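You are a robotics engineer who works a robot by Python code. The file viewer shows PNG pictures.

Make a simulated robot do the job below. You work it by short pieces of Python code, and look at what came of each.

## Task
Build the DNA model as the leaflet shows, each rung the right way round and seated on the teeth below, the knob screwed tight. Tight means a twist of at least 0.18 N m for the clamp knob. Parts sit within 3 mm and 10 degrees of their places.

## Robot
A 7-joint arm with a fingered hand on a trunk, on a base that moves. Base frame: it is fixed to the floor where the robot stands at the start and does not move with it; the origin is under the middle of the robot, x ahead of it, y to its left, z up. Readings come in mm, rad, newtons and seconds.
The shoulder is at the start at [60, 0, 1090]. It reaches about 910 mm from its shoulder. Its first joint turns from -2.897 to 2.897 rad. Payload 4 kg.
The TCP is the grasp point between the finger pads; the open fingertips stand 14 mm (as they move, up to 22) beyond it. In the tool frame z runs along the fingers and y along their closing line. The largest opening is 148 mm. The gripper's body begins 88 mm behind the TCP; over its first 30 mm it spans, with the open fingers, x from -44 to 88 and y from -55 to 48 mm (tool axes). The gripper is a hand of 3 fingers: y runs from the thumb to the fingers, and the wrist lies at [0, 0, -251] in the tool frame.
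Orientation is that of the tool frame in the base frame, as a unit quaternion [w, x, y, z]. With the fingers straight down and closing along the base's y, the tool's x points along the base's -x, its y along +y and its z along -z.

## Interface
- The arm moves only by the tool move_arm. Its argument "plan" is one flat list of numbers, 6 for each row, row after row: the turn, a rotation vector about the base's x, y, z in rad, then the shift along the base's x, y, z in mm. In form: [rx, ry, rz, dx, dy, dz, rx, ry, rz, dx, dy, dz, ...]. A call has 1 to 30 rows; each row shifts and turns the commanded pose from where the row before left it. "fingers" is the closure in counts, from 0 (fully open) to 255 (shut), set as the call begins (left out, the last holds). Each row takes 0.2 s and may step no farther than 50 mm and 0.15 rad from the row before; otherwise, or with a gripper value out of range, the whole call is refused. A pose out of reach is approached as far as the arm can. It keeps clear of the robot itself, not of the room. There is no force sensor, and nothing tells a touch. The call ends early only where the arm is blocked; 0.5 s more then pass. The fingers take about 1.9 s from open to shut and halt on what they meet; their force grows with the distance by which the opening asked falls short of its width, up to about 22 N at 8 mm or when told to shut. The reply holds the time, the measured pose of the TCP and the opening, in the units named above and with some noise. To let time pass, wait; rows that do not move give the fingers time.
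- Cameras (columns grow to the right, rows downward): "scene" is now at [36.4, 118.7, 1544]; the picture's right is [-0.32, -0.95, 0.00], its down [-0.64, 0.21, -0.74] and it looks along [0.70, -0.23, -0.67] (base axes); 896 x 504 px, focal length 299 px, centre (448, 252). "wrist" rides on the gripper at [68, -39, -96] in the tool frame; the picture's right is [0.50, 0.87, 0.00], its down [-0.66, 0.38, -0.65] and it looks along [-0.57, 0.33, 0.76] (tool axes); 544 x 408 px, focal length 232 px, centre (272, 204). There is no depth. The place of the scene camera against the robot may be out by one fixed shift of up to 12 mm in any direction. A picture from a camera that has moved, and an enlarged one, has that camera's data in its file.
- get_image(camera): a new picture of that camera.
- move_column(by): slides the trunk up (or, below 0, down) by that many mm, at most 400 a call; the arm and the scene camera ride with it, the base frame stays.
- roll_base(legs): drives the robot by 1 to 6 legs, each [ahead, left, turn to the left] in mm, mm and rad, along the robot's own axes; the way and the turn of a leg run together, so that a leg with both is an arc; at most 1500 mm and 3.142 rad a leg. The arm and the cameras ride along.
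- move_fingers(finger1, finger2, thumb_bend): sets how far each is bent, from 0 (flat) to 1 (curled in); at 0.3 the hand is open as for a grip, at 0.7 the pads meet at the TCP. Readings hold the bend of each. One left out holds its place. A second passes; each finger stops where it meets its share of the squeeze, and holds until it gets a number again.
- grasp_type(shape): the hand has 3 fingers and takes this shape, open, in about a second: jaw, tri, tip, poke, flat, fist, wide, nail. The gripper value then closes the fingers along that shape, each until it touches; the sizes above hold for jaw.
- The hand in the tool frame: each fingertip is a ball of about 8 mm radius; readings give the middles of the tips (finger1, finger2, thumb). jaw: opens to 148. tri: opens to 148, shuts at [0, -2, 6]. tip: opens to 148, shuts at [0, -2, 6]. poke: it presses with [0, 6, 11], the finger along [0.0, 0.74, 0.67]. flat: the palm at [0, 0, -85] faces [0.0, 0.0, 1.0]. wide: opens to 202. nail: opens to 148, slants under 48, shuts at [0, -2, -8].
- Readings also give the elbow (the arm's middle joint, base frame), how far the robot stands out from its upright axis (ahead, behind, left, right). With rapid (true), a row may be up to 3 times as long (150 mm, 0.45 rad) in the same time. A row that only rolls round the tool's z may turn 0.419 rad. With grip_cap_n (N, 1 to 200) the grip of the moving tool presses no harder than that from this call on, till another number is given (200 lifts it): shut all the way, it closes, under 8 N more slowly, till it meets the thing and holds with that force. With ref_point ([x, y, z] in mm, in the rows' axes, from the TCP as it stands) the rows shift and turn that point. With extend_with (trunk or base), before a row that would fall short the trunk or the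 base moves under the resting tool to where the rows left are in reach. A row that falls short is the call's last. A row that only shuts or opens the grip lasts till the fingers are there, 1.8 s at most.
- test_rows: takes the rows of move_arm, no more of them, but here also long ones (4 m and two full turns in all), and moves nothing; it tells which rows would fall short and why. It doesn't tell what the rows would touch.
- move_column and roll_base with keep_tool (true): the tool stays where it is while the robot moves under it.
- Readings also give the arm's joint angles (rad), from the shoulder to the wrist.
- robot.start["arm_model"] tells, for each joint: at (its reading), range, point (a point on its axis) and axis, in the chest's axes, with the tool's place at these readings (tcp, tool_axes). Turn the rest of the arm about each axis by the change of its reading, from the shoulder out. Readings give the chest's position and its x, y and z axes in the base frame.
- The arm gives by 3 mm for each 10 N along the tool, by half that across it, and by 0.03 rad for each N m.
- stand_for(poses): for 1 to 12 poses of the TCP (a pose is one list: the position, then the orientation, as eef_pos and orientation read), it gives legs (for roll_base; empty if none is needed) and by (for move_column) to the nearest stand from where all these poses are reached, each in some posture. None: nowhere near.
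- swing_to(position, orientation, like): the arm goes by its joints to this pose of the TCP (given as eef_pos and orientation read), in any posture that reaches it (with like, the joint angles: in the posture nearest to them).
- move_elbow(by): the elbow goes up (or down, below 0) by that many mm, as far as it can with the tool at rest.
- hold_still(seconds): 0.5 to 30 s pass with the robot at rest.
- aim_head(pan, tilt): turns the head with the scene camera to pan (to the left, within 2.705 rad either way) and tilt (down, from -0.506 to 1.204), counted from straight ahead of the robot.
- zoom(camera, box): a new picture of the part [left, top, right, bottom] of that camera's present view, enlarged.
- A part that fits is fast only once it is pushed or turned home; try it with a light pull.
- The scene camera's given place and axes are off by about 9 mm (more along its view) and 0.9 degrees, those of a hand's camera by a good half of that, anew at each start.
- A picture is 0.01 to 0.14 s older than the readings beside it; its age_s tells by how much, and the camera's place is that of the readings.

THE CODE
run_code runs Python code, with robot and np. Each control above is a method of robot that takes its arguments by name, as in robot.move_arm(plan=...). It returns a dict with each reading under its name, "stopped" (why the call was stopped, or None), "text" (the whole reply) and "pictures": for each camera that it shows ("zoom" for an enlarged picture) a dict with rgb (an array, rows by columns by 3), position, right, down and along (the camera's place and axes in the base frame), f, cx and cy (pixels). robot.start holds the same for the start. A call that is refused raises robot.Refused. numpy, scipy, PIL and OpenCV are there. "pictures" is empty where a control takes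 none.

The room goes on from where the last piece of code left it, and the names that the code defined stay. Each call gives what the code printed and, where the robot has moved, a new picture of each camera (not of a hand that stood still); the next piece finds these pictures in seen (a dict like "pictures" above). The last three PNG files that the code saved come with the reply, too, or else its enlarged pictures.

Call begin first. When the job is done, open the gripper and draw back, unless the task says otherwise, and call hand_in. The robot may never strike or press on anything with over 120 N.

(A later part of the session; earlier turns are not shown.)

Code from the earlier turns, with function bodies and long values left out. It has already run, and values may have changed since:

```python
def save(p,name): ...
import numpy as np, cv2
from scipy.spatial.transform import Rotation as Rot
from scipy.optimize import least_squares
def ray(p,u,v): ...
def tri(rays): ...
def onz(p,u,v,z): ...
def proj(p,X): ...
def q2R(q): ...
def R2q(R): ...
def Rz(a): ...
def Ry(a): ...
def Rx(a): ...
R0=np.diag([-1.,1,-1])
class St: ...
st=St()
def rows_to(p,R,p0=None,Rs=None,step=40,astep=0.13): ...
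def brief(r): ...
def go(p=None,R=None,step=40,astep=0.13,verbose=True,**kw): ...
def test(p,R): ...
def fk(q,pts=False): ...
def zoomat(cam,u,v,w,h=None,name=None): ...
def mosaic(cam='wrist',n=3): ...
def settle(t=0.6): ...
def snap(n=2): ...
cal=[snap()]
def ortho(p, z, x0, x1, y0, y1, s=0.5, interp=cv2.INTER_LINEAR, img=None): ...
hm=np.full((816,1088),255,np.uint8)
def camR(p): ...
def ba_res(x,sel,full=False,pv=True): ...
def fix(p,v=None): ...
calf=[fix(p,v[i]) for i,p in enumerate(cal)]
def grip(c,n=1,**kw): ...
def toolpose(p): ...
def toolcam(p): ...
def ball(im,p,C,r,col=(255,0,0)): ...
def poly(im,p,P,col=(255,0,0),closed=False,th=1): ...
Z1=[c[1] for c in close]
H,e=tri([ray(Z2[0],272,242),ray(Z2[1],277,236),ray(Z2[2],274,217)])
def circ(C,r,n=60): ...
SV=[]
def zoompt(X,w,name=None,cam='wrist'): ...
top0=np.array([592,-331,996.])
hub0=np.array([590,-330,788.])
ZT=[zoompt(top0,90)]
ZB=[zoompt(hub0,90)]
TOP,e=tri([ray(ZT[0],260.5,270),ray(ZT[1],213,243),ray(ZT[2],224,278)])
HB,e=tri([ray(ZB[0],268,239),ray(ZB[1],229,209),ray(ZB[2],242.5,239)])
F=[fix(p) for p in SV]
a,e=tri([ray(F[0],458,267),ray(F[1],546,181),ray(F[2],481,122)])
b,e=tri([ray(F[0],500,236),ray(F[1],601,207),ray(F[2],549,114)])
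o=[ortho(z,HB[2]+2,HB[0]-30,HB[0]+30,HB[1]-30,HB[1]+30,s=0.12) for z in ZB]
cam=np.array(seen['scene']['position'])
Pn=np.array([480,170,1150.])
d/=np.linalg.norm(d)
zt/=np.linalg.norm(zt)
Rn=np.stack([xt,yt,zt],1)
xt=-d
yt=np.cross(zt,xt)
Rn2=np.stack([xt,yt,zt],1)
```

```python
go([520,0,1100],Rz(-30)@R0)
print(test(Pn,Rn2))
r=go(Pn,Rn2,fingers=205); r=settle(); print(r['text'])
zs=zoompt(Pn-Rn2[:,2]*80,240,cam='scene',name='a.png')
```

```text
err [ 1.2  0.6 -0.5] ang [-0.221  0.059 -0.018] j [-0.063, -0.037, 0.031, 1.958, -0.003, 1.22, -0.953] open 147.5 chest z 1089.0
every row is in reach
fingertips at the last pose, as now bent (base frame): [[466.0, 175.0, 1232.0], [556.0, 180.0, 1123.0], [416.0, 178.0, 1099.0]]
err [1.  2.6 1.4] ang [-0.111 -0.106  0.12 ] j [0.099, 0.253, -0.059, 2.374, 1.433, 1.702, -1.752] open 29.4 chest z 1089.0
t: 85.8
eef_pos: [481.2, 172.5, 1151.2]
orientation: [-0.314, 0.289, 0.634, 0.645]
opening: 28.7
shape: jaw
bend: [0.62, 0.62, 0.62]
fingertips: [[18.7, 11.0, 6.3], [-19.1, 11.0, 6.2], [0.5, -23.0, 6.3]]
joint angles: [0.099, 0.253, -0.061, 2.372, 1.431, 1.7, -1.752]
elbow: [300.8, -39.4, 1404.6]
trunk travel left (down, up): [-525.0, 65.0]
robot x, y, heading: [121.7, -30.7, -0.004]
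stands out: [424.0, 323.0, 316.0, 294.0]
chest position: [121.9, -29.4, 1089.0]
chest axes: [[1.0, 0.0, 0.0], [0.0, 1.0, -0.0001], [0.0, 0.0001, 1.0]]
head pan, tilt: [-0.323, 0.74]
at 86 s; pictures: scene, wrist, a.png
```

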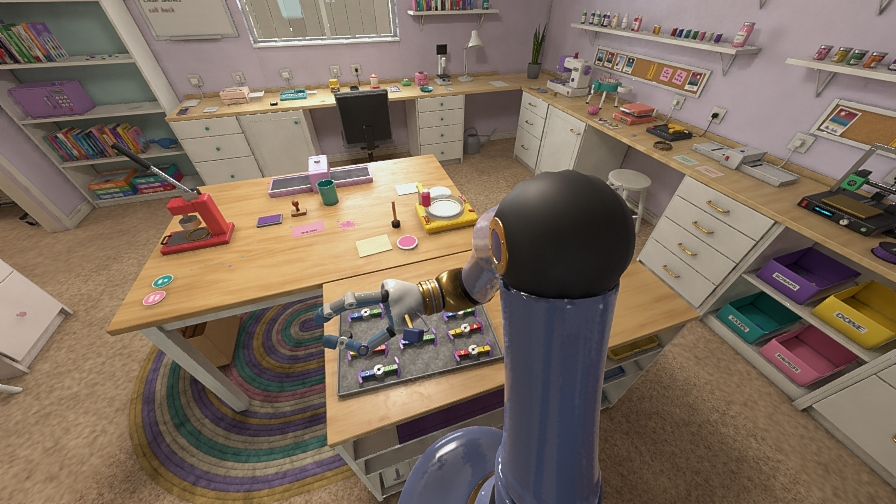

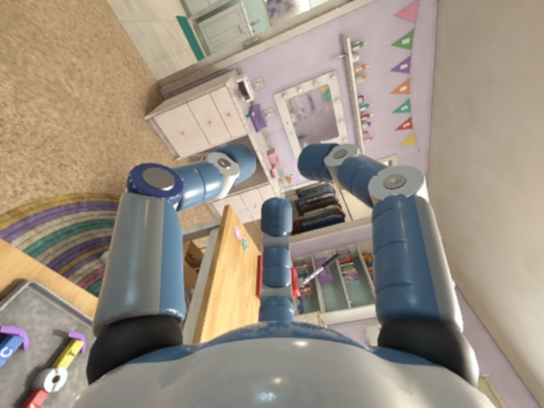

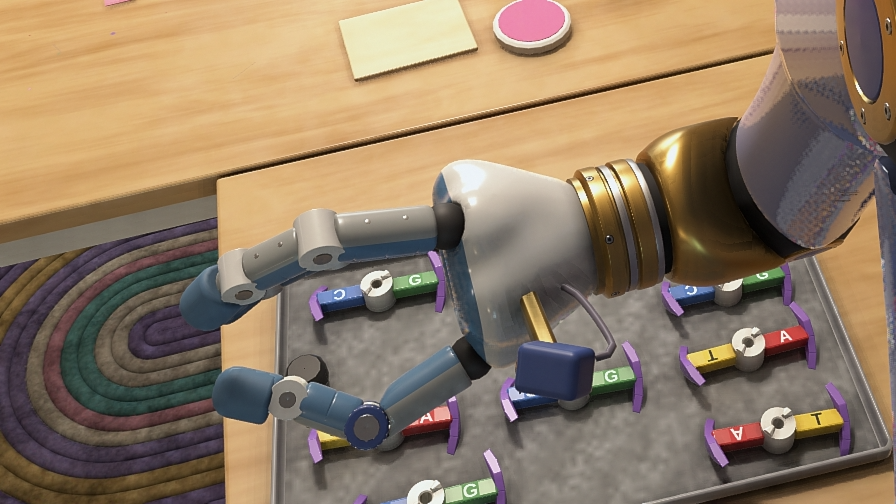

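```python
def plane_view(p,O,a,b,a0,a1,b0,b1,s=0.25,grid=10):
    A=a0+(np.arange(int((a1-a0)/s))+0.5)*s;B=b1-(np.arange(int((b1-b0)/s))+0.5)*s
    G=O+A[None,:,None]*a+B[:,None,None]*b
    uv=proj(p,G)-0.5
    im=cv2.remap(p['rgb'],uv[...,0].astype(np.float32),uv[...,1].astype(np.float32),cv2.INTER_LINEAR)
    if grid:
        ov=im.copy()
        for t in np.arange(np.ceil(a0/grid)*grid,a1,grid):
            u=int((t-a0)/s);cv2.line(ov,(u,0),(u,im.shape[0]),(255,0,0) if t==0 else (255,255,0),1)
            if t%(2*grid)==0: cv2.putText(im,str(int(t)),(u+2,12),0,0.4,(0,0,0),1);cv2.putText(ov,str(int(t)),(u+2,12),0,0.4,(0,0,0),1)
        for t in np.arange(np.ceil(b0/grid)*grid,b1,grid):
            u=int((b1-t)/s);cv2.line(ov,(0,u),(im.shape[1],u),(255,0,0) if t==0 else (255,255,0),1)
            if t%(2*grid)==0: cv2.putText(im,str(int(t)),(2,u-2),0,0.4,(0,0,0),1);cv2.putText(ov,str(int(t)),(2,u-2),0,0.4,(0,0,0),1)
        im=cv2.addWeighted(im,0.65,ov,0.35,0)
    return im
im=plane_view(zs,st.p,st.R[:,2],st.R[:,1],-270,40,-100,90,s=0.25); save({'rgb':im},'a.png')
out=[]
for sh in ['tip','nail','tri','jaw']:
    robot.grasp_type(shape=sh); r=grip(215); r=settle(); print(sh,r['opening'],r['bend'],r['fingertips'])
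    z=zoompt(Pn-Rn2[:,2]*40,150,cam='scene'); out.append(plane_view(z,st.p,st.R[:,2],st.R[:,1],-110,40,-80,60,s=0.25))
save({'rgb':np.vstack([np.hstack(out[:2]),np.hstack(out[2:])])},'b.png')
```

```text
tip 23.1 [0.64, 0.64, 0.64] [[16.7, 8.4, 6.6], [-16.9, 10.0, 5.9], [-0.1, -18.6, 5.6]]
nail 22.8 [0.69, 0.69, 0.57] [[17.6, 10.5, -8.0], [-16.8, 10.2, -7.7], [0.0, -20.4, -8.2]]
tri 23.5 [0.64, 0.64, 0.64] [[17.0, 10.1, 5.8], [-17.0, 10.1, 5.8], [-0.6, -20.2, 5.6]]
jaw 23.2 [0.64, 0.64, 0.64] [[16.6, 10.0, 5.8], [-16.9, 9.2, 6.5], [0.2, -18.3, 6.5]]
at 104 s; pictures: scene, wrist, a.png, b.png
```

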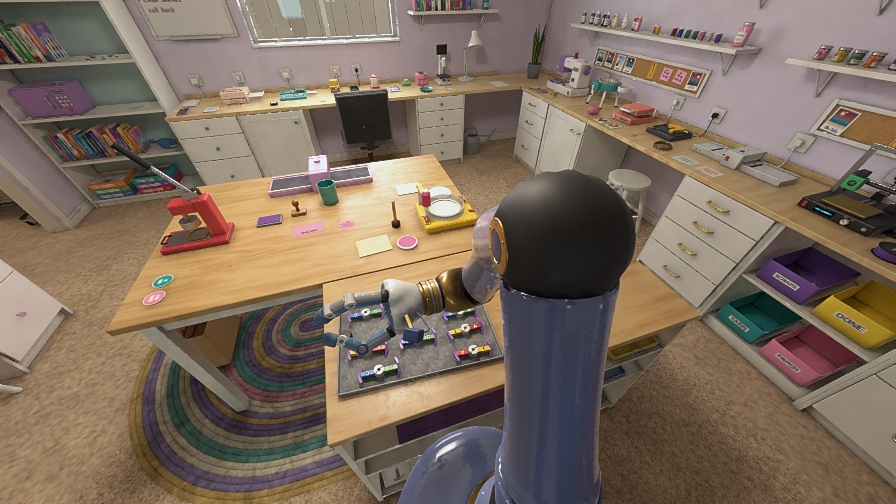

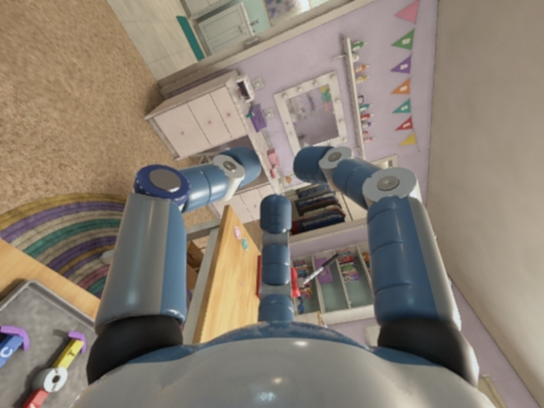

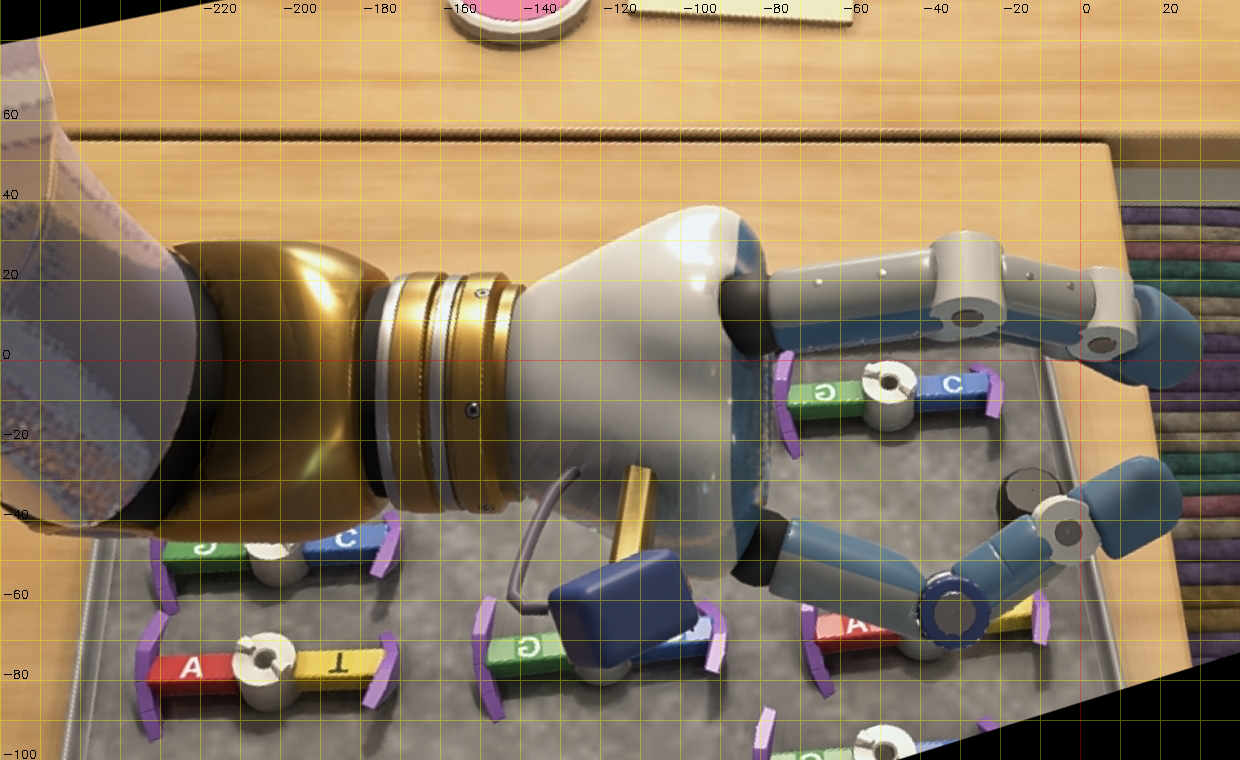

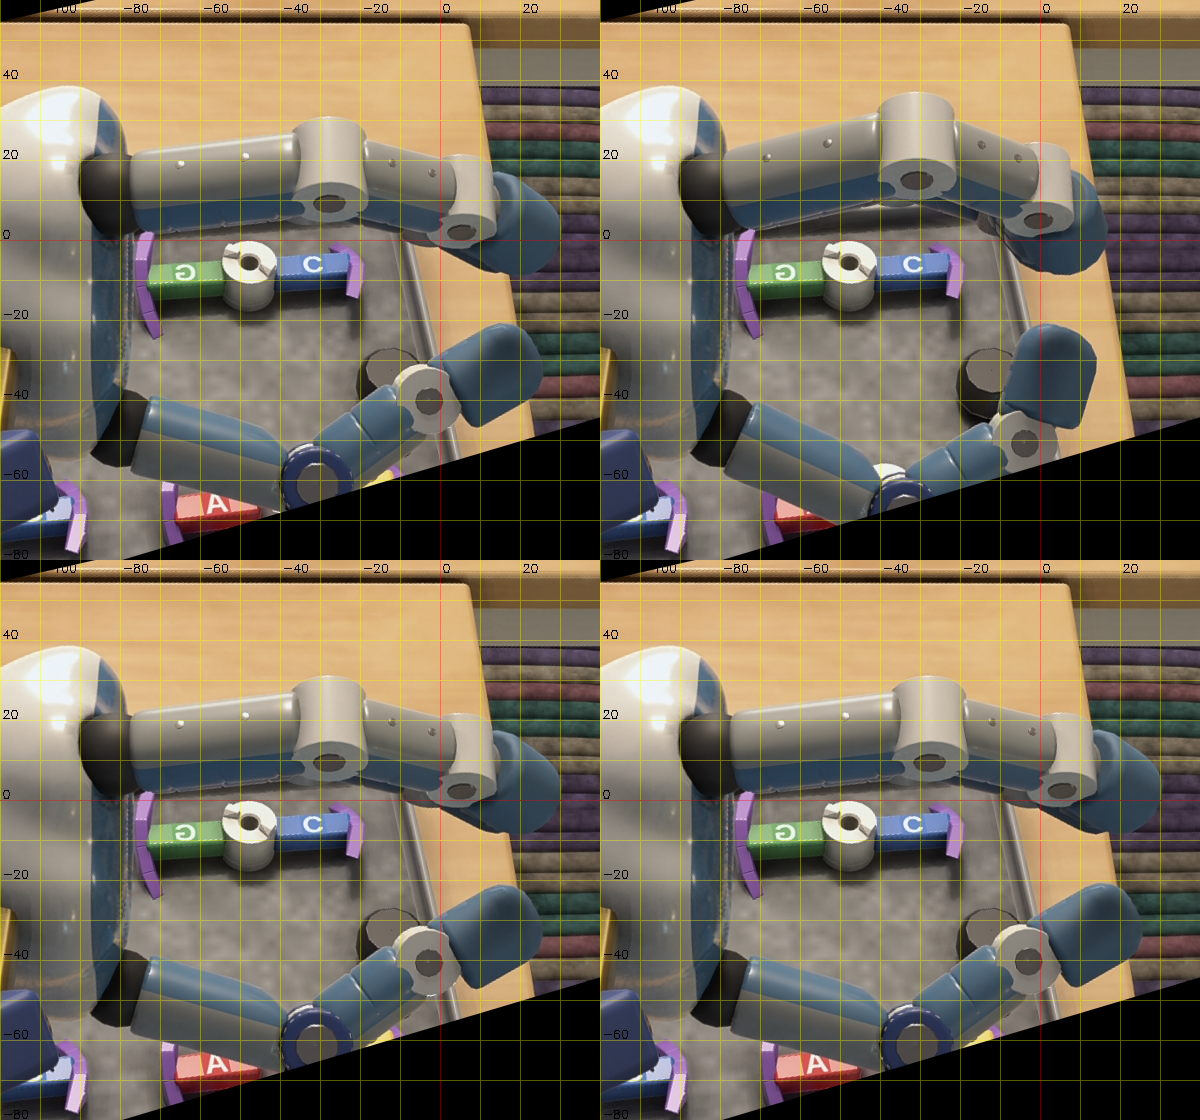

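```python
go([520,0,1080],Rz(-30)@R0)
def oray(z,u,v): 
    X=np.array([H[0]+40-v*0.15,H[1]+70-u*0.15,779]); d=X-z['position']; return z['position'],d/np.linalg.norm(d)
def rep(pts):
    X,e=tri([oray(z,u,v-533*i) for i,(z,pt) in enumerate(zip(Z1,pts)) if pt for u,v in [pt]]); d=X-H
    print('r %.1f ang %.1f h %.1f'%(np.hypot(*d[:2]),np.degrees(np.arctan2(d[1],d[0])),X[2]-762),e)
rep([(773,123),(797,657),(789,1219)]);rep([(808,112),(833,649),(826,1205)])
rep([(737,480),(691,1022),(659,1480)]);rep([(764,497),(716,1040),(685,1498)])
rep([(795,250),(820,789),(811,1343)]);rep([(832,250),(857,787),(850,1341)])
print('G,C letters');rep([(669,288),(674,827),(664,1358)]);rep([(260,238),(264,777),(257,1309)])
print('left');rep([(107,385),(124,924),(127,1477)]);rep([(144,372),(161,909),(162,1463)])
print('teeth ridge outer');rep([(534,208),(568,738),(566,1297)]);rep([(379,288),(404,828),(400,1381)])
```

```text
err [1.  1.3 0.2] ang [ 0.221 -0.059  0.344] j [-0.068, -0.017, 0.019, 2.0, 0.005, 1.159, -0.967] open 23.2 chest z 1089.0
r 49.1 ang -68.5 h 22.2 [0.46, 0.83, 1.14]
r 54.7 ang -68.9 h 21.9 [0.5, 0.92, 0.86]
r 49.6 ang -125.2 h 0.0 [0.59, 0.94, 0.67]
r 54.8 ang -125.1 h -0.1 [0.68, 0.83, 0.65]
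r 49.2 ang -90.4 h 21.7 [0.65, 1.06, 0.99]
r 54.6 ang -90.2 h 21.8 [0.49, 0.95, 0.8]
G,C letters
r 30.7 ang -97.1 h 16.9 [0.55, 0.75, 0.68]
r 31.1 ang 83.1 h 17.0 [0.51, 0.59, 0.57]
left
r 54.9 ang 111.1 h 21.4 [0.57, 0.43, 0.36]
r 49.3 ang 111.1 h 21.3 [0.47, 0.38, 0.52]
teeth ridge outer
r 13.5 ang -63.3 h 23.0 [0.74, 1.06, 0.61]
r 12.6 ang 117.9 h 21.8 [0.63, 0.97, 0.72]
at 107 s; pictures: scene, wrist
```

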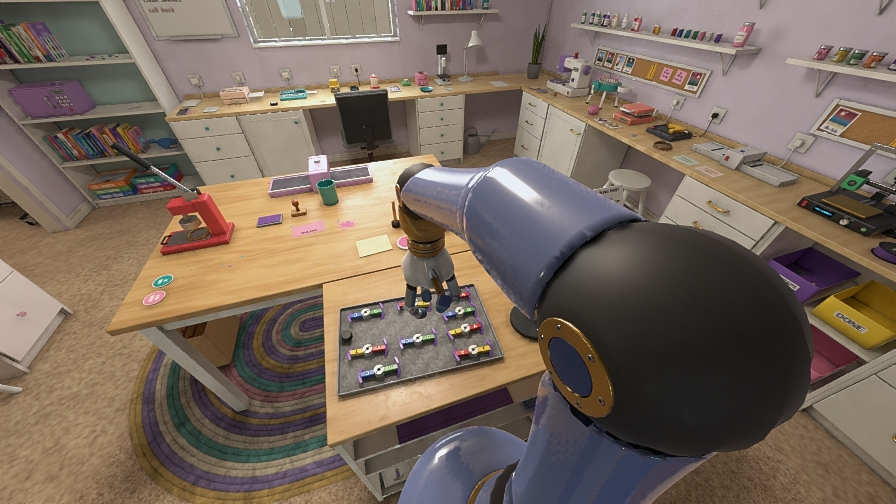

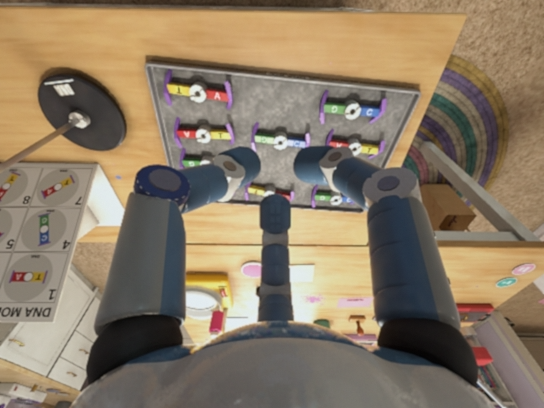

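```python
rep([(822,343),(820,884),(778,1412)]);rep([(797,428),(773,966),(745,1456)])
from scipy.ndimage import map_coordinates, gaussian_filter
MP=dict(hr=13.0,hh=21.8,ri=49.3,ro=54.8,ang=[28.2,6.8,-6.8,-17.5,-28.2],bh=[21.8,21.8,13.5,7.0,0.3],cr=5.3)
def rung_edges(M=MP):
    P=[];T=[];K=[]
    def seg(a,b,n,k,m=0.12):
        for t in np.linspace(m,1-m,n): P.append(a+(b-a)*t);T.append((b-a)/np.linalg.norm(b-a));K.append(k)
    for a in np.radians(np.arange(0,360,7.5)):
        if abs(((np.degrees(a)-36+90)%180)-90)>27:
            P.append(np.array([M['hr']*np.cos(a),M['hr']*np.sin(a),M['hh']]));T.append(np.array([-np.sin(a),np.cos(a),0]));K.append(0)
    for s_ in (0,180):
        V={r:[np.array([M[r]*np.cos(np.radians(a+s_)),M[r]*np.sin(np.radians(a+s_)),h]) for a,h in zip(M['ang'],M['bh'])] for r in ('ri','ro')}
        for r in V:
            for i,n in enumerate((8,4,4,4)): seg(V[r][i],V[r][i+1],n,1 if r=='ro' else 2)
        seg(V['ri'][0],V['ro'][0],3,3,0.25);seg(V['ri'][4],V['ro'][4],3,3,0.25)
    return np.array(P),np.array(T),np.array(K)
def prep(p,sig=1.0):
    if '_g' not in p:
        lab=cv2.cvtColor(p['rgb'],cv2.COLOR_RGB2LAB).astype(np.float32)
        p['_g']=np.stack([gaussian_filter(lab[...,i],sig) for i in range(3)],-1)
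    return p['_g']
def edge_search(p,X,T,rng_px,minmag=1.5):
    g=prep(p);uv=proj(p,X);t=proj(p,X+T*0.5)-uv;t/=np.linalg.norm(t,axis=1)[:,None];n=np.c_[-t[:,1],t[:,0]]
    ss=np.arange(-rng_px-1,rng_px+1.01,0.5)
    prof=0
    for o in (-1.5,0,1.5):
        Q=uv[:,None,:]+n[:,None,:]*ss[None,:,None]+t[:,None,:]*o-0.5
        prof=prof+np.stack([map_coordinates(g[...,c],[Q[...,1],Q[...,0]],order=1,mode='nearest') for c in range(3)],-1)/3
    d=np.linalg.norm(prof[:,2:]-prof[:,:-2],axis=2);s2=ss[1:-1]
    w=np.exp(-0.5*(s2/(rng_px*0.8))**2)
    loc=np.zeros_like(d);loc[:,1:-1]=(d[:,1:-1]>=d[:,:-2])&(d[:,1:-1]>=d[:,2:])
    i=np.clip(np.argmax(np.sqrt(d)*w*loc,1),1,d.shape[1]-2);ii=np.arange(len(i))
    a,b,c=d[ii,i-1],d[ii,i],d[ii,i+1];off=np.clip(0.5*(a-c)/(a-2*b+c-1e-9),-1,1)*0.5
    s=s2[i]+off
    ok=(b>minmag)&(loc[ii,i]>0)&(uv[:,0]>3)&(uv[:,1]>3)&(uv[:,0]<g.shape[1]-3)&(uv[:,1]<g.shape[0]-3)
    if 'mask' in p: ok&=map_coordinates(p['mask'],[uv[:,1],uv[:,0]],order=0,mode='nearest')>0
    return uv+n*s[:,None],n,ok
def fit_rung(views,C,R,free='flat',sched=(2.5,1.5,1.0,0.6,0.5),M=MP,show=None,E=None):
    P,T,K=rung_edges(M) if E is None else E
    C=np.array(C,float);R=R.copy()
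    idx={'flat':[0,1,5],'flatz':[0,1,2,5],'full':[0,1,2,3,4,5]}[free]
    for mm in sched:
        obs=[]
        for p in views:
            sc=p['f']/((C-p['position'])@p['along'])
            q,n,ok=edge_search(p,C+P@R.T,T@R.T,max(2.0,mm*sc));obs.append((p,q,n,ok,sc))
        def pose(x):
            y=np.zeros(6);y[idx]=x;Rn=Rot.from_rotvec(y[3:]/50).as_matrix()@R
            return C+y[:3]+(R-Rn)@[0,0,11],Rn
        def res(x):
            c,r=pose(x);X=c+P@r.T
            return np.concatenate([(((proj(p,X)-q)*n).sum(1)/sc)[ok] for p,q,n,ok,sc in obs])
        sol=least_squares(res,np.zeros(len(idx)),loss='cauchy',f_scale=max(0.1,mm/5));C,R=pose(sol.x)
    e=res(np.zeros(len(idx)))
    if show:
        ims=[]
        for p,q,n,ok,sc in obs:
            im=p['rgb'].copy();uv=proj(p,C+P@R.T);ee=abs(((uv-q)*n).sum(1)/sc)
            for u,o_,e_ in zip(uv,ok,ee): cv2.circle(im,tuple(np.round((u-0.5)*16).astype(int)),24,(0,255,0) if o_ and e_<0.25 else (255,0,0),-1,cv2.LINE_AA,4)
            ims.append(im)
        save({'rgb':np.hstack(ims)},show)
    return C,R,(int((abs(e)<0.25).sum()),len(e),round(float(np.median(abs(e))),3))
def eul(R): return Rot.from_matrix(R).as_euler('ZYX',degrees=True)
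for z in Z1:
    C,R,q=fit_rung([z],[H[0],H[1],762],Rz(-97),'flat');print(C,eul(R),q)
    C,R,q=fit_rung([z],C,R,'full',sched=(1,0.6,0.5,0.5),show='f%d.png'%(id(z)%1000));print('   full',C,eul(R),q)
```

```text
r 53.9 ang -102.8 h 14.1 [1.71, 1.86, 3.23]
r 54.6 ang -113.6 h 7.3 [0.45, 1.01, 1.03]
[641.285  13.274 762.   ] [-97.412   0.      0.   ] (71, 117, 0.142)
   full [640.71   13.234 762.779] [-97.09    0.159  -0.509] (85, 115, 0.109)
[640.442  12.855 762.   ] [-97.278   0.      0.   ] (53, 115, 0.27)
   full [639.8    13.061 763.783] [-97.042  -0.044   0.263] (85, 123, 0.066)
[640.6    13.959 762.   ] [-96.651   0.      0.   ] (58, 102, 0.164)
   full [640.929  14.463 762.791] [-97.141   0.525   0.348] (64, 97, 0.085)
at 107 s; pictures: f128.png, f336.png, f888.png
```

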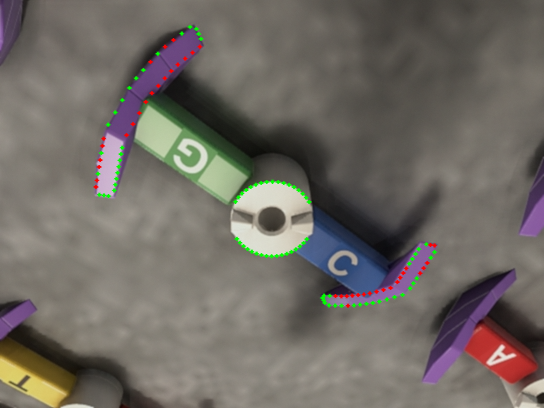

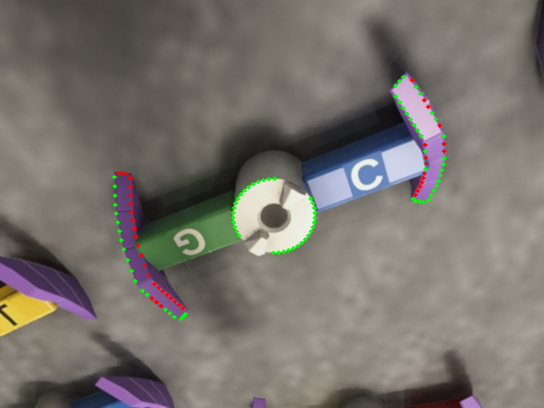

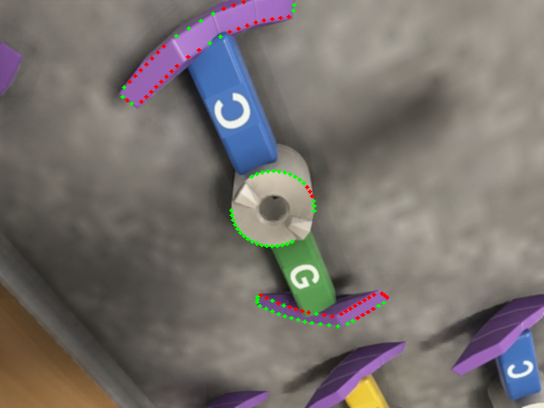

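```python
MP.update(hh=22.0,ri=49.5,ro=55.0,bh=[22,22,13.7,7.1,0.3])
for p in calf: p['mask']=cv2.erode(hm,np.ones((5,5)))
box=(490,800,-230,270)
O=np.median(np.stack([np.where(ortho(p,784,*box,s=0.5,img=hm)[...,None]>250,ortho(p,784,*box,s=0.5).astype(float),np.nan) for p in calf]),0) if False else np.nanmedian(np.stack([np.where(ortho(p,781,*box,s=0.5,img=hm)[...,None]>250,ortho(p,781,*box,s=0.5).astype(float),np.nan) for p in calf]),0)
O=np.nan_to_num(O).astype(np.uint8);save({'rgb':O},'a.png')
```

```text
code26:5: RuntimeWarning: All-NaN slice encountered
  O=np.median(np.stack([np.where(ortho(p,784,*box,s=0.5,img=hm)[...,None]>250,ortho(p,784,*box,s=0.5).astype(float),np.nan) for p in calf]),0) if False else np.nanmedian(np.stack([np.where(ortho(p,781,*box,s=0.5,img=hm)[...,None]>250,ortho(p,781,*box,s=0.5).astype(float),np.nan) for p in calf]),0)
at 107 s; pictures: a.png
```

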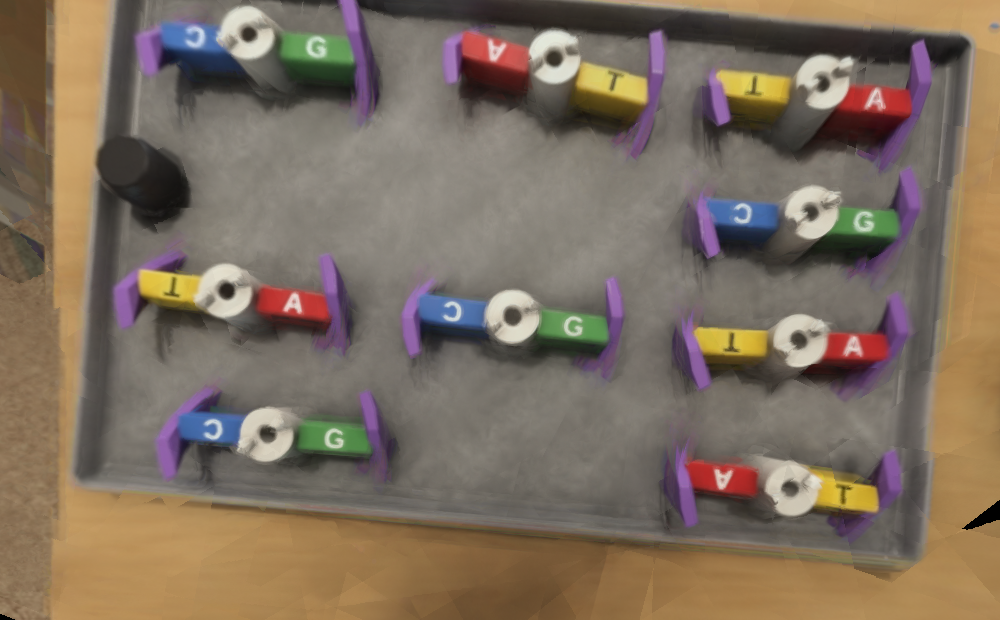

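```python
init={'FL':((248,33),-97,'CG'),'FM':((554,57),-102,'AT'),'FR':((823,82),-97,'TA'),'R2':((813,212),-94,'CG'),'R3':((799,341),-92,'TA'),'NR':((790,488),-97,'AT'),'M':((513,316),-97,'CG'),'ML':((226,291),-97,'TA'),'NL':((267,434),-94,'CG')}
RUNG={}
for k,((u,v_),a,t) in init.items():
    C=np.array([800-v_*0.5,270-u*0.5,762.]); C[:2]-=(C[:2]-[620,10])*0.014
    vs=[p for p in calf if np.all(abs(proj(p,C)-[544,330])<[520,320]) and np.linalg.norm(p['position']-C)<380]
    C,R,q=fit_rung(vs,C,Rz(a),'flatz',sched=(3,2.5,1.5,1,0.8))
    RUNG[k]=dict(C=C,ang=eul(R)[0],left=t[0],right=t[1]);print(k,t,C,round(eul(R)[0],1),q,len(vs))
```

```text
FL CG [780.607 143.769 762.163] -95.1 (203, 446, 0.287) 7
FM AT [768.628  -7.137 761.953] -104.5 (418, 982, 0.29) 11
FR TA [ 756.    -139.083  761.943] -95.6 (194, 434, 0.28) 8
R2 CG [ 692.385 -133.54   761.723] -93.8 (406, 883, 0.277) 10
R3 TA [ 628.676 -127.95   761.722] -91.8 (347, 784, 0.288) 8
NR AT [ 555.86  -123.559  761.711] -97.9 (260, 560, 0.267) 7
M CG [640.981  13.588 761.75 ] -97.1 (992, 1639, 0.181) 14
ML TA [653.35  155.109 761.928] -98.0 (426, 874, 0.258) 10
NL CG [582.772 134.761 761.833] -94.3 (580, 1059, 0.225) 11
at 107 s; pictures: none, as the robot has not moved
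```

```python
TV=[]
go([650,50,900],Rz(-30)@R0,fingers=0)
for P,yaw in [((760,100,860),-30),((740,120,860),-120),((740,20,860),-210),((720,-80,860),-120),((740,-60,860),-30)]:
    t=test(P,Rz(yaw)@R0)
    if not t.startswith('every'): print(P,yaw,t); continue
    go(P,Rz(yaw)@R0); p=fix(snap(2)); p['mask']=cv2.erode(hm,np.ones((5,5))); TV.append(p)
box=(680,830,-230,270)
save({'rgb':np.vstack([ortho(p,772,*box,s=0.45) for p in TV])},'a.png')
```

```text
err [-1.1 -0.6 -0.2] ang [0.059 0.221 0.455] j [-0.173, 0.592, -0.005, 1.745, 0.003, 0.808, -0.888] open 143.8 chest z 1089.0
err [-1.6  0.6  1.1] ang [-0.022  0.362  0.344] j [-0.22, 0.97, 0.003, 1.15, -0.003, 1.025, -0.829] open 146.8 chest z 1089.0
err [ 1.4 -1.1  0.4] ang [ 0.057 -0.099  0.001] j [-0.442, 0.951, -0.319, 1.239, 0.307, 0.997, 0.604] open 146.8 chest z 1089.0
err [-0.2  0.5 -1.5] ang [0.391 0.132 0.093] j [-0.466, 0.983, -0.651, 1.34, 0.635, 1.03, 1.796] open 146.8 chest z 1089.1
err [1.7 0.6 0.1] ang [ 0.015 -0.256  0.001] j [-0.12, 0.852, -0.328, 1.452, 0.318, 0.89, 0.218] open 146.8 chest z 1090.5
err [0.1 0.3 0.7] ang [-0.251 -0.051  0.455] j [0.08, 0.874, 0.047, 1.353, -0.051, 0.913, -1.073] open 146.8 chest z 1090.5
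at 125 s; pictures: scene, wrist, a.png
```

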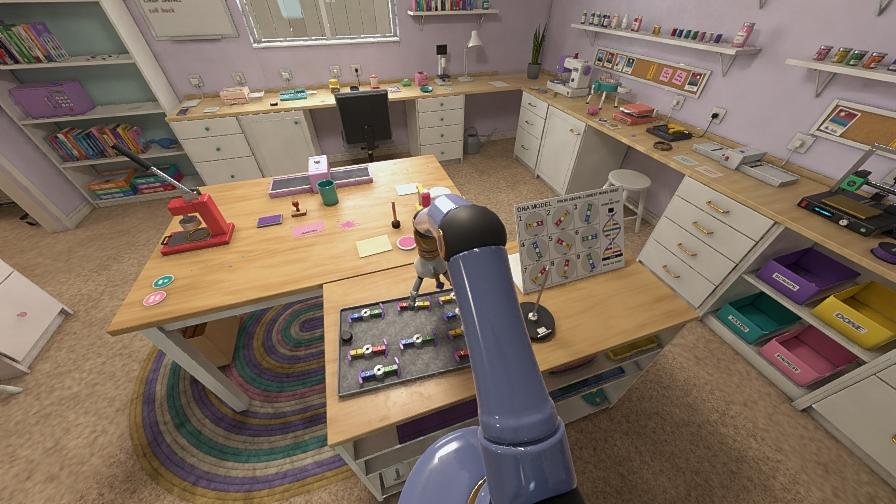

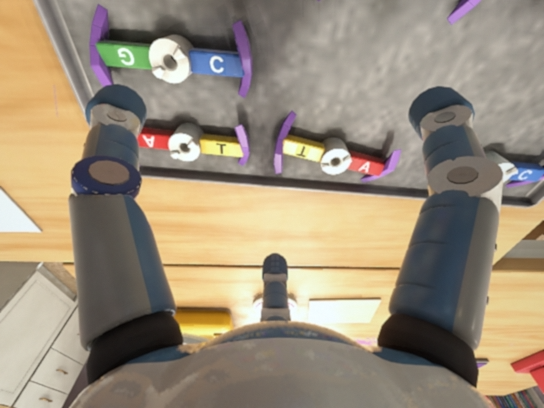

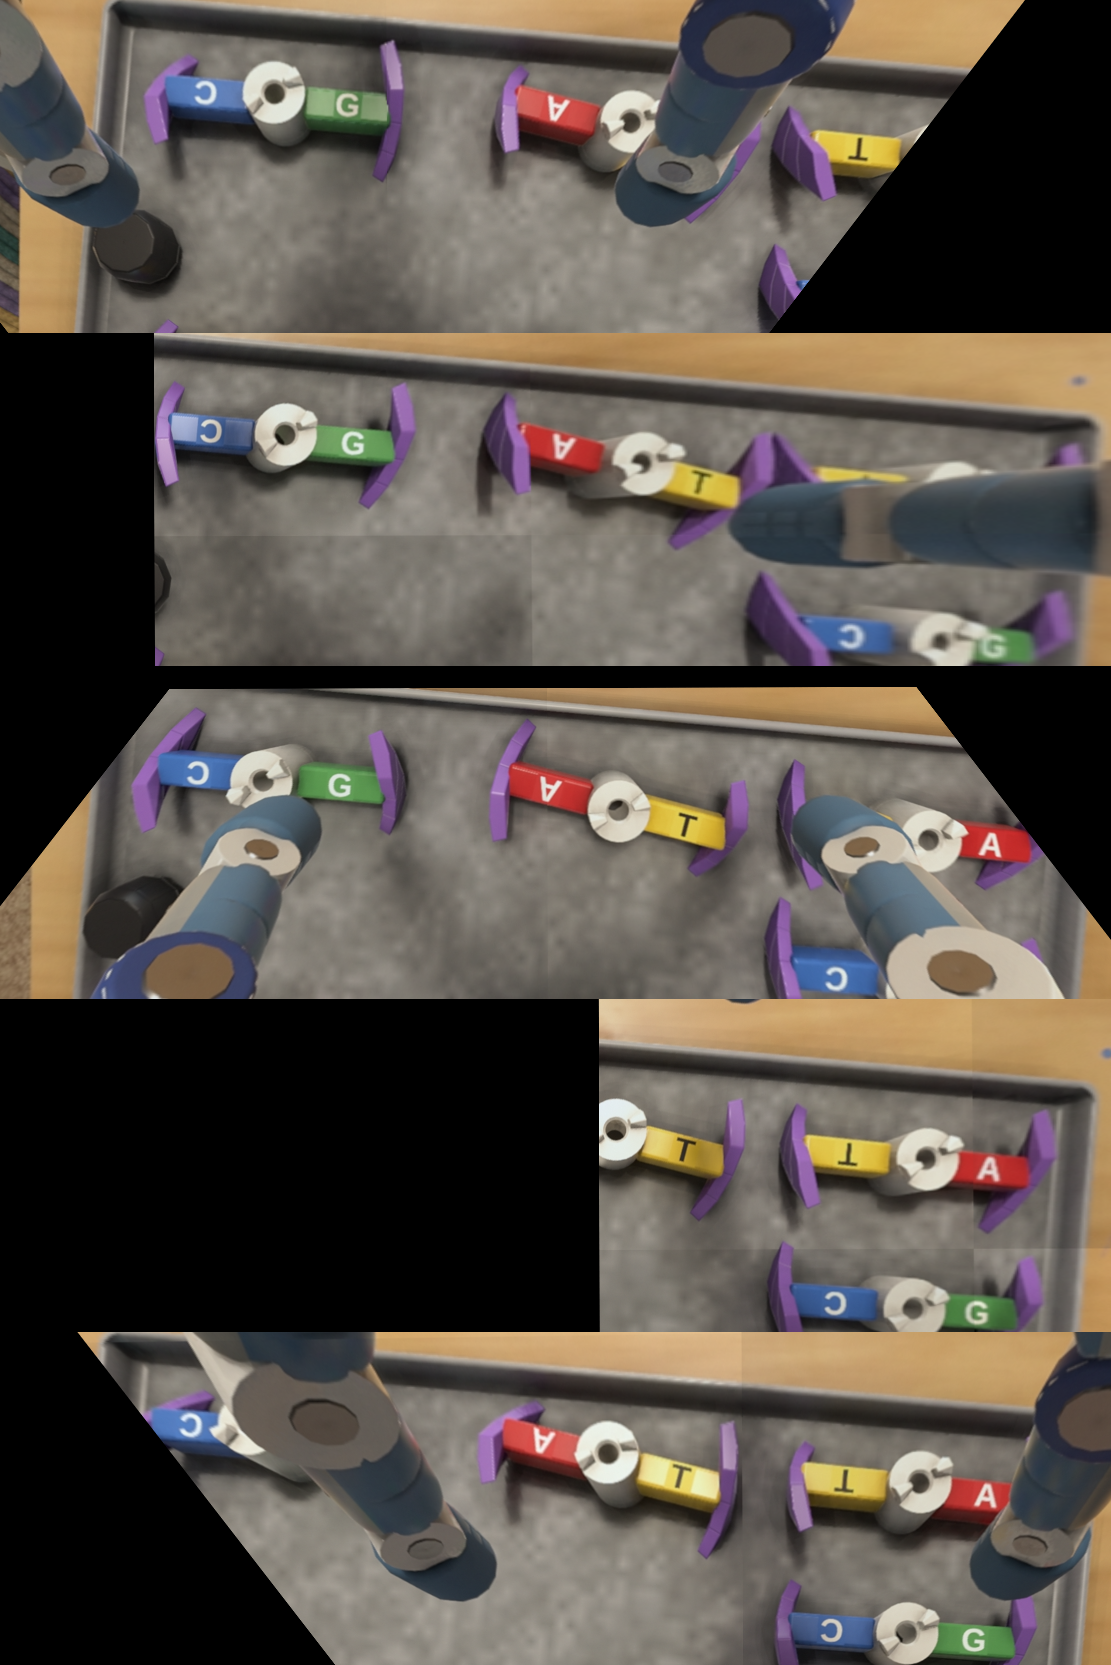

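```python
FLOOR=761.9; TH=7.0
def tcam(z):
    q=toolcam(z); q.pop('_g',None); return q
def finger_mask(q,tips,grow=1.0):
    m=np.full(q['rgb'].shape[:2],255,np.uint8)
    for t in tips:
        rt=np.hypot(t[0],t[1]);u=np.array([t[0],t[1],0])/rt
        chain=[(rt,t[2],8.5),(rt+5,t[2]-6,10.5),(rt+11.5,t[2]-18,12),(54+(rt-23)*0.35,-40,13),(38,-88,12)]
        for (r0,z0,a0),(r1,z1,a1) in zip(chain[:-1],chain[1:]):
            for s_ in np.linspace(0,1,8):
                C=u*(r0+(r1-r0)*s_)+[0,0,z0+(z1-z0)*s_];a=a0+(a1-a0)*s_+grow
                d=C-q['position'];D=np.linalg.norm(d);d/=D;e1=np.cross(d,[0.3,0.1,1]);e1/=np.linalg.norm(e1);e2=np.cross(d,e1)
                tt=np.linspace(0,2*np.pi,24)[:,None];Pp=C-d*a*a/D+(np.cos(tt)*e1+np.sin(tt)*e2)*a*np.sqrt(1-(a/D)**2)
                if np.all((Pp-q['position'])@q['along']>3): cv2.fillPoly(m,[np.clip(proj(q,Pp),-5000,5000).astype(np.int32)],0)
    return m
def tiles(u,v_,w,n=2):
    # n x n mosaic of the wrist box of width w round (u,v)
    h=w*408/544;l=min(max(0,u-w/2),544-w);t=min(max(0,v_-h/2),408-h)
    big=np.zeros((408*n,544*n,3),np.uint8)
    for i in range(n):
        for j in range(n):
            p=robot.zoom(camera='wrist',box=[float(l+w*j/n),float(t+h*i/n),float(l+w*(j+1)/n),float(t+h*(i+1)/n)])['pictures']['zoom']
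            big[i*408:(i+1)*408,j*544:(j+1)*544]=p['rgb']
            if i==0 and j==0: p0=dict(p)
    p0['rgb']=big;return p0
WT=dict(toolcam(cal[0]));WT.update(f=232.3,cx=272.,cy=204.);WT.pop('rgb')
def now(t=0.6):
    r=settle(t);p=robot.get_image(camera='wrist')['pictures']['wrist'];P,R=toolpose(p)
    P=0.65*P+0.35*np.array(r['eef_pos']);R=Rot.from_matrix([R,q2R(r['orientation'])]).mean(weights=[0.65,0.35]).as_matrix()
    st.P,st.RR,st.tips=P,R,np.array(r['fingertips']);return P,R
def look_tool(Ct,w=240,n=2):
    uv=proj(WT,Ct);z=tiles(uv[0],uv[1],w,n);q=tcam(z);q['mask']=finger_mask(q,st.tips);return q
def worldcam(q,P,R):
    w=dict(q);w['position']=P+R@q['position']
    for k in ('right','down','along'): w[k]=R@q[k]
    return w
def endpose(C,az,d=45.0,h=12.3,th=TH):
    e=np.array([np.cos(np.radians(az)),np.sin(np.radians(az)),0]);R=Rz(az+90)@Rx(th)@R0
    return np.array(C)+e*d+[0,0,h]-R[:,2]*6,R
def yaw_of(R):
    y=np.degrees(np.arctan2(R[1,1],R[0,1]))-90
    return (y+270)%360-270 if True else y
def go_yaw(P,yaw,th,**kw):
    # turn through the yaw range that joint 7 allows (-270..+90)
    y0=yaw_of(st.R);yaw=(yaw+270)%360-270;n=int(np.ceil(abs(yaw-y0)/150)) or 1;P0=st.p.copy()
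    for i in range(1,n+1):
        r=go(P0+(np.array(P)-P0)*i/n,Rz(y0+(yaw-y0)*i/n)@Rx(th)@R0,**kw)
    return r
def measure_flat(name,show='a.png',w=260):
    g=RUNG[name];P,R=now();q=look_tool(R.T@(g['C']+[0,0,11]-P),w);wq=worldcam(q,P,R)
    C,Rr,qual=fit_rung([wq],[g['C'][0],g['C'][1],FLOOR],Rz(g['ang']),'flat',sched=(3,2,1.5,1,0.6,0.5))
    C2,R2,q2=fit_rung([wq],C,Rr,'flatz',sched=(1,0.6,0.5,0.5),show=show)
    print(name,'flat',C,eul(Rr)[0].round(2),qual,'| z free',C2,eul(R2)[0].round(2),q2,'| pose-cmd',P-st.p)
    return C2,eul(R2)[0],P,R
g=RUNG['NR'];P,R=endpose(g['C'],g['ang']+180)
go([650,-60,880])
go_yaw(P+[0,0,100],g['ang']+270,TH,fingers=203)
go(P+[0,0,35],R)
m=measure_flat('NR')
```

```text
err [ 0.7  0.7 -1.3] ang [-0.2   -0.303  0.204] j [0.086, 0.616, 0.033, 1.782, -0.03, 0.738, -1.087] open 146.8 chest z 1089.2
err [-0.692 -0.266  0.617] ang [-0.332 -0.179 -0.126] j [-0.204, 0.485, -0.323, 2.073, 0.243, 0.494, 0.051] open 30.5 chest z 1089.2
err [1.116 0.668 0.634] ang [ 0.104 -0.018  0.253] j [-0.62, 0.583, -0.799, 2.114, 0.476, 0.66, 1.227] open 31.2 chest z 1088.8
err [-0.084 -1.732  0.134] ang [-0.002  0.111  0.361] j [-0.487, 0.719, -0.639, 2.117, 0.607, 0.508, 1.131] open 31.2 chest z 1088.8
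NR flat [ 556.961 -124.412  761.9  ] -97.43 (28, 39, 0.115) | z free [ 556.019 -124.713  760.43 ] -97.92 (32, 38, 0.076) | pose-cmd [ 0.716 -1.844 -0.232]
at 133 s; pictures: scene, wrist, a.png
```

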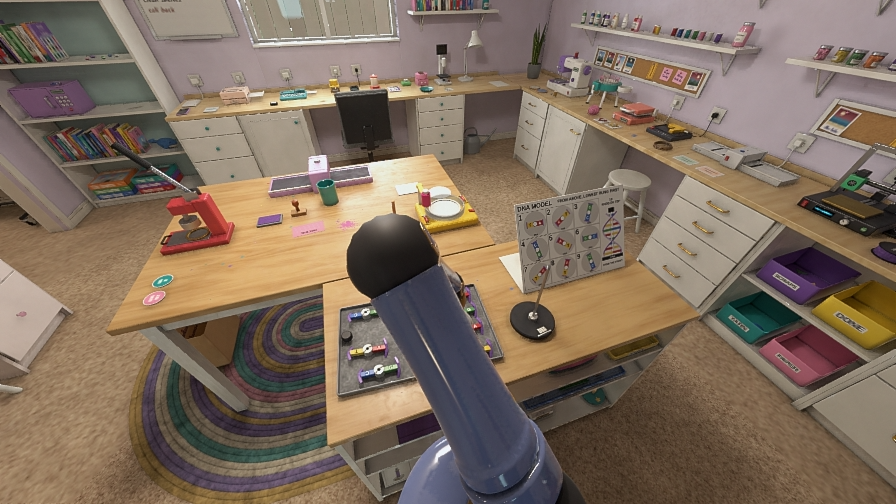

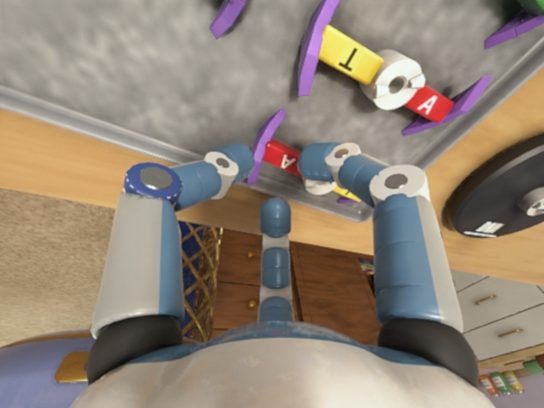

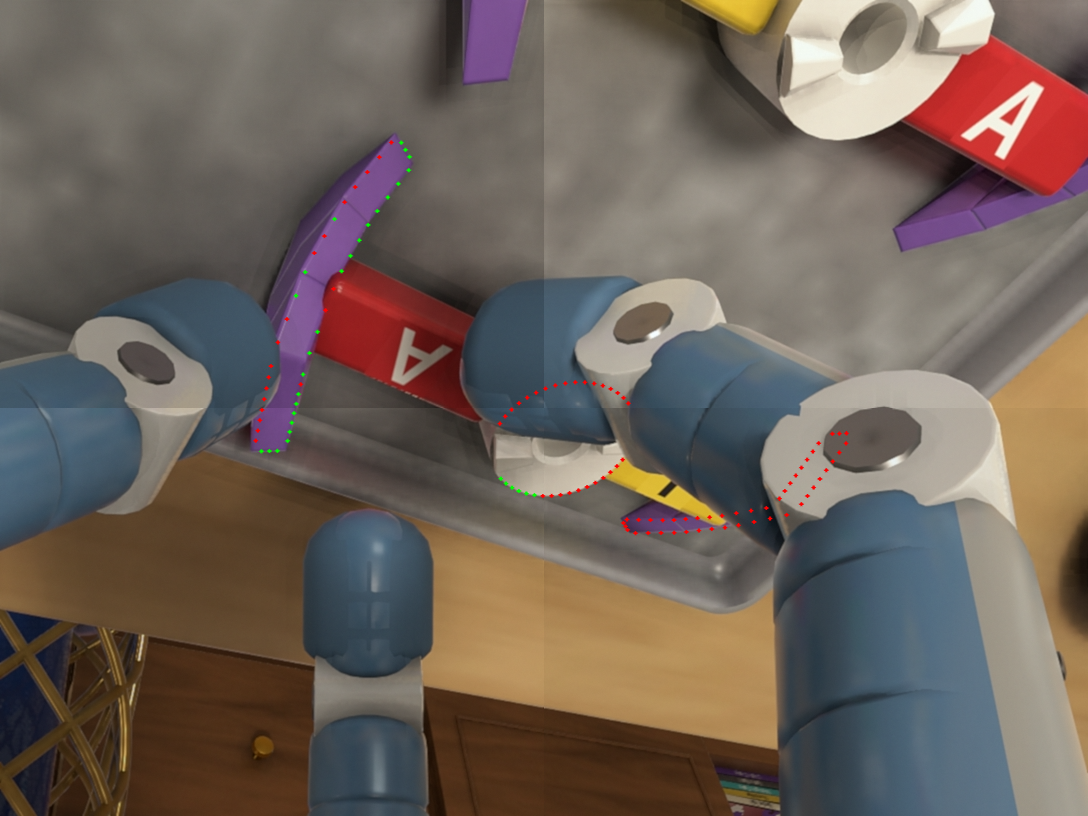

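```python
q=tcam(mosaic('wrist',2));im=q['rgb'].copy()
Pm,Tm,Km=rung_edges()
def draw_pts(im,q,X,col):
    for u in proj(q,X): cv2.circle(im,tuple(np.round((u-0.5)*16).astype(int)),24,col,-1,cv2.LINE_AA,4)
for rot,col in ((0,(255,0,0)),(120,(0,255,0))):
    P,R=endpose([0,0,0],180,d=46.4); R=R@Rz(-rot)
    X=(Pm-P)@R; draw_pts(im,q,X,col)
    rod=(np.c_[np.zeros(30),np.zeros(30),np.linspace(-60,0,30)]-P)@R; draw_pts(im,q,rod,(255,255,0))
    print((np.array([0,0,11.])-P)@R)
m_=finger_mask(q,st.tips); im[cv2.Canny(m_,50,100)>0]=(0,255,255)
save({'rgb':im},'a.png')
```

```text
[ 0.    45.896 12.945]
[-39.747 -22.948  12.945]
at 133 s; pictures: a.png
```

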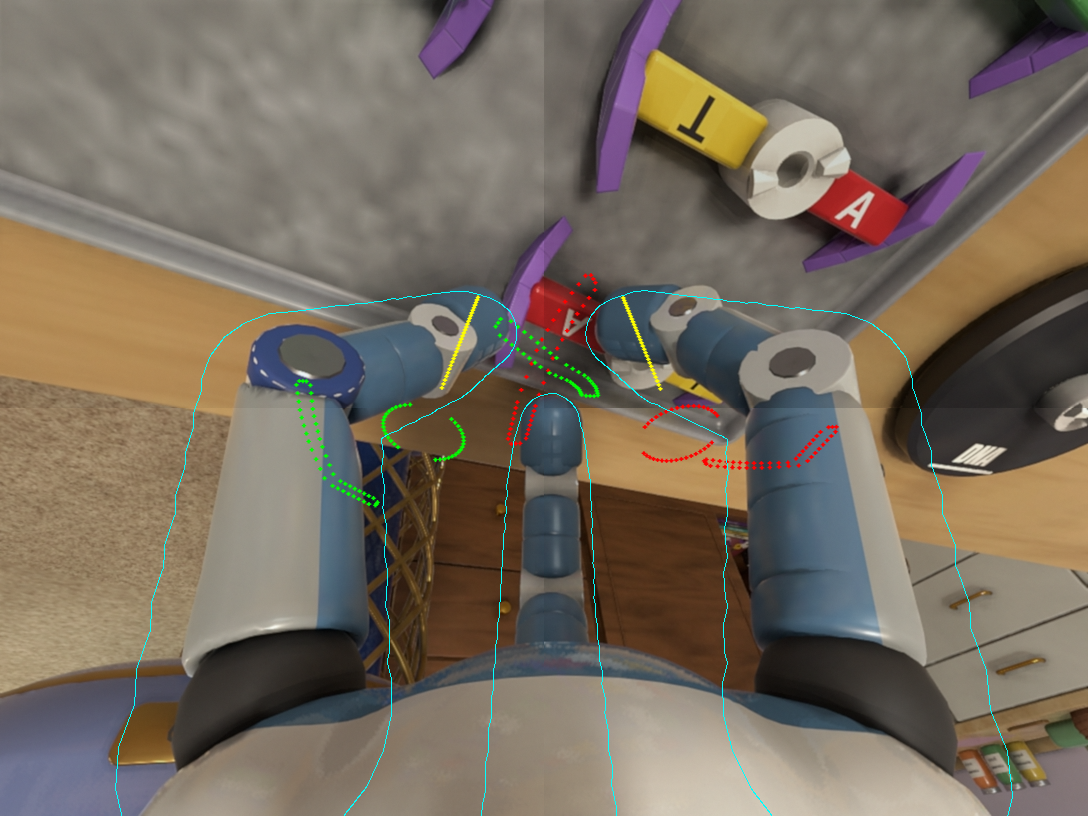

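```python
def finger_mask(q,tips,grow=0.5):
    m=np.full(q['rgb'].shape[:2],255,np.uint8)
    for t in tips:
        rt=np.hypot(t[0],t[1]);u=np.array([t[0],t[1],0])/rt
        chain=[(rt,t[2],8.5),(rt+5,t[2]-6,10.0),(rt+11.5,t[2]-18,9.5),(54+(rt-23)*0.35,-40,10),(38,-88,10)]
        for (r0,z0,a0),(r1,z1,a1) in zip(chain[:-1],chain[1:]):
            for s_ in np.linspace(0,1,8):
                C=u*(r0+(r1-r0)*s_)+[0,0,z0+(z1-z0)*s_];a=a0+(a1-a0)*s_+grow
                d=C-q['position'];D=np.linalg.norm(d);d/=D;e1=np.cross(d,[0.3,0.1,1]);e1/=np.linalg.norm(e1);e2=np.cross(d,e1)
                tt=np.linspace(0,2*np.pi,24)[:,None];Pp=C-d*a*a/D+(np.cos(tt)*e1+np.sin(tt)*e2)*a*np.sqrt(1-(a/D)**2)
                if np.all((Pp-q['position'])@q['along']>3): cv2.fillPoly(m,[np.clip(proj(q,Pp),-5000,5000).astype(np.int32)],0)
    return m
Cc=np.array([555.8,-122.8,762.0]);P,R=endpose(Cc,-97.7+180)
go(P+[0,0,12],R,step=15)
go(P+[0,0,1],R,step=6)
m=measure_flat('NR',w=220)
C,a,Pn_,Rn_=m
print('rung in tool',Rn_.T@(C-Pn_),'tips world h',(Pn_+st.tips@Rn_.T)[:,2]-C[2])
```

```text
err [ 0.273 -0.119  0.145] ang [-0.002  0.111  0.111] j [-0.445, 0.768, -0.578, 2.11, 0.651, 0.454, 1.105] open 31.2 chest z 1088.8
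err [ 0.373 -1.119  0.845] ang [-0.002  0.111  0.111] j [-0.424, 0.791, -0.552, 2.101, 0.667, 0.431, 1.091] open 31.3 chest z 1088.8
NR flat [ 554.409 -124.247  761.9  ] -97.7 (58, 65, 0.064) | z free [ 554.995 -123.92   762.471] -97.95 (60, 69, 0.067) | pose-cmd [-0.184 -1.226  0.968]
rung in tool [-0.726 42.987 25.13 ] tips world h [15.357 14.846 11.352]
at 135 s; pictures: scene, wrist, a.png
```

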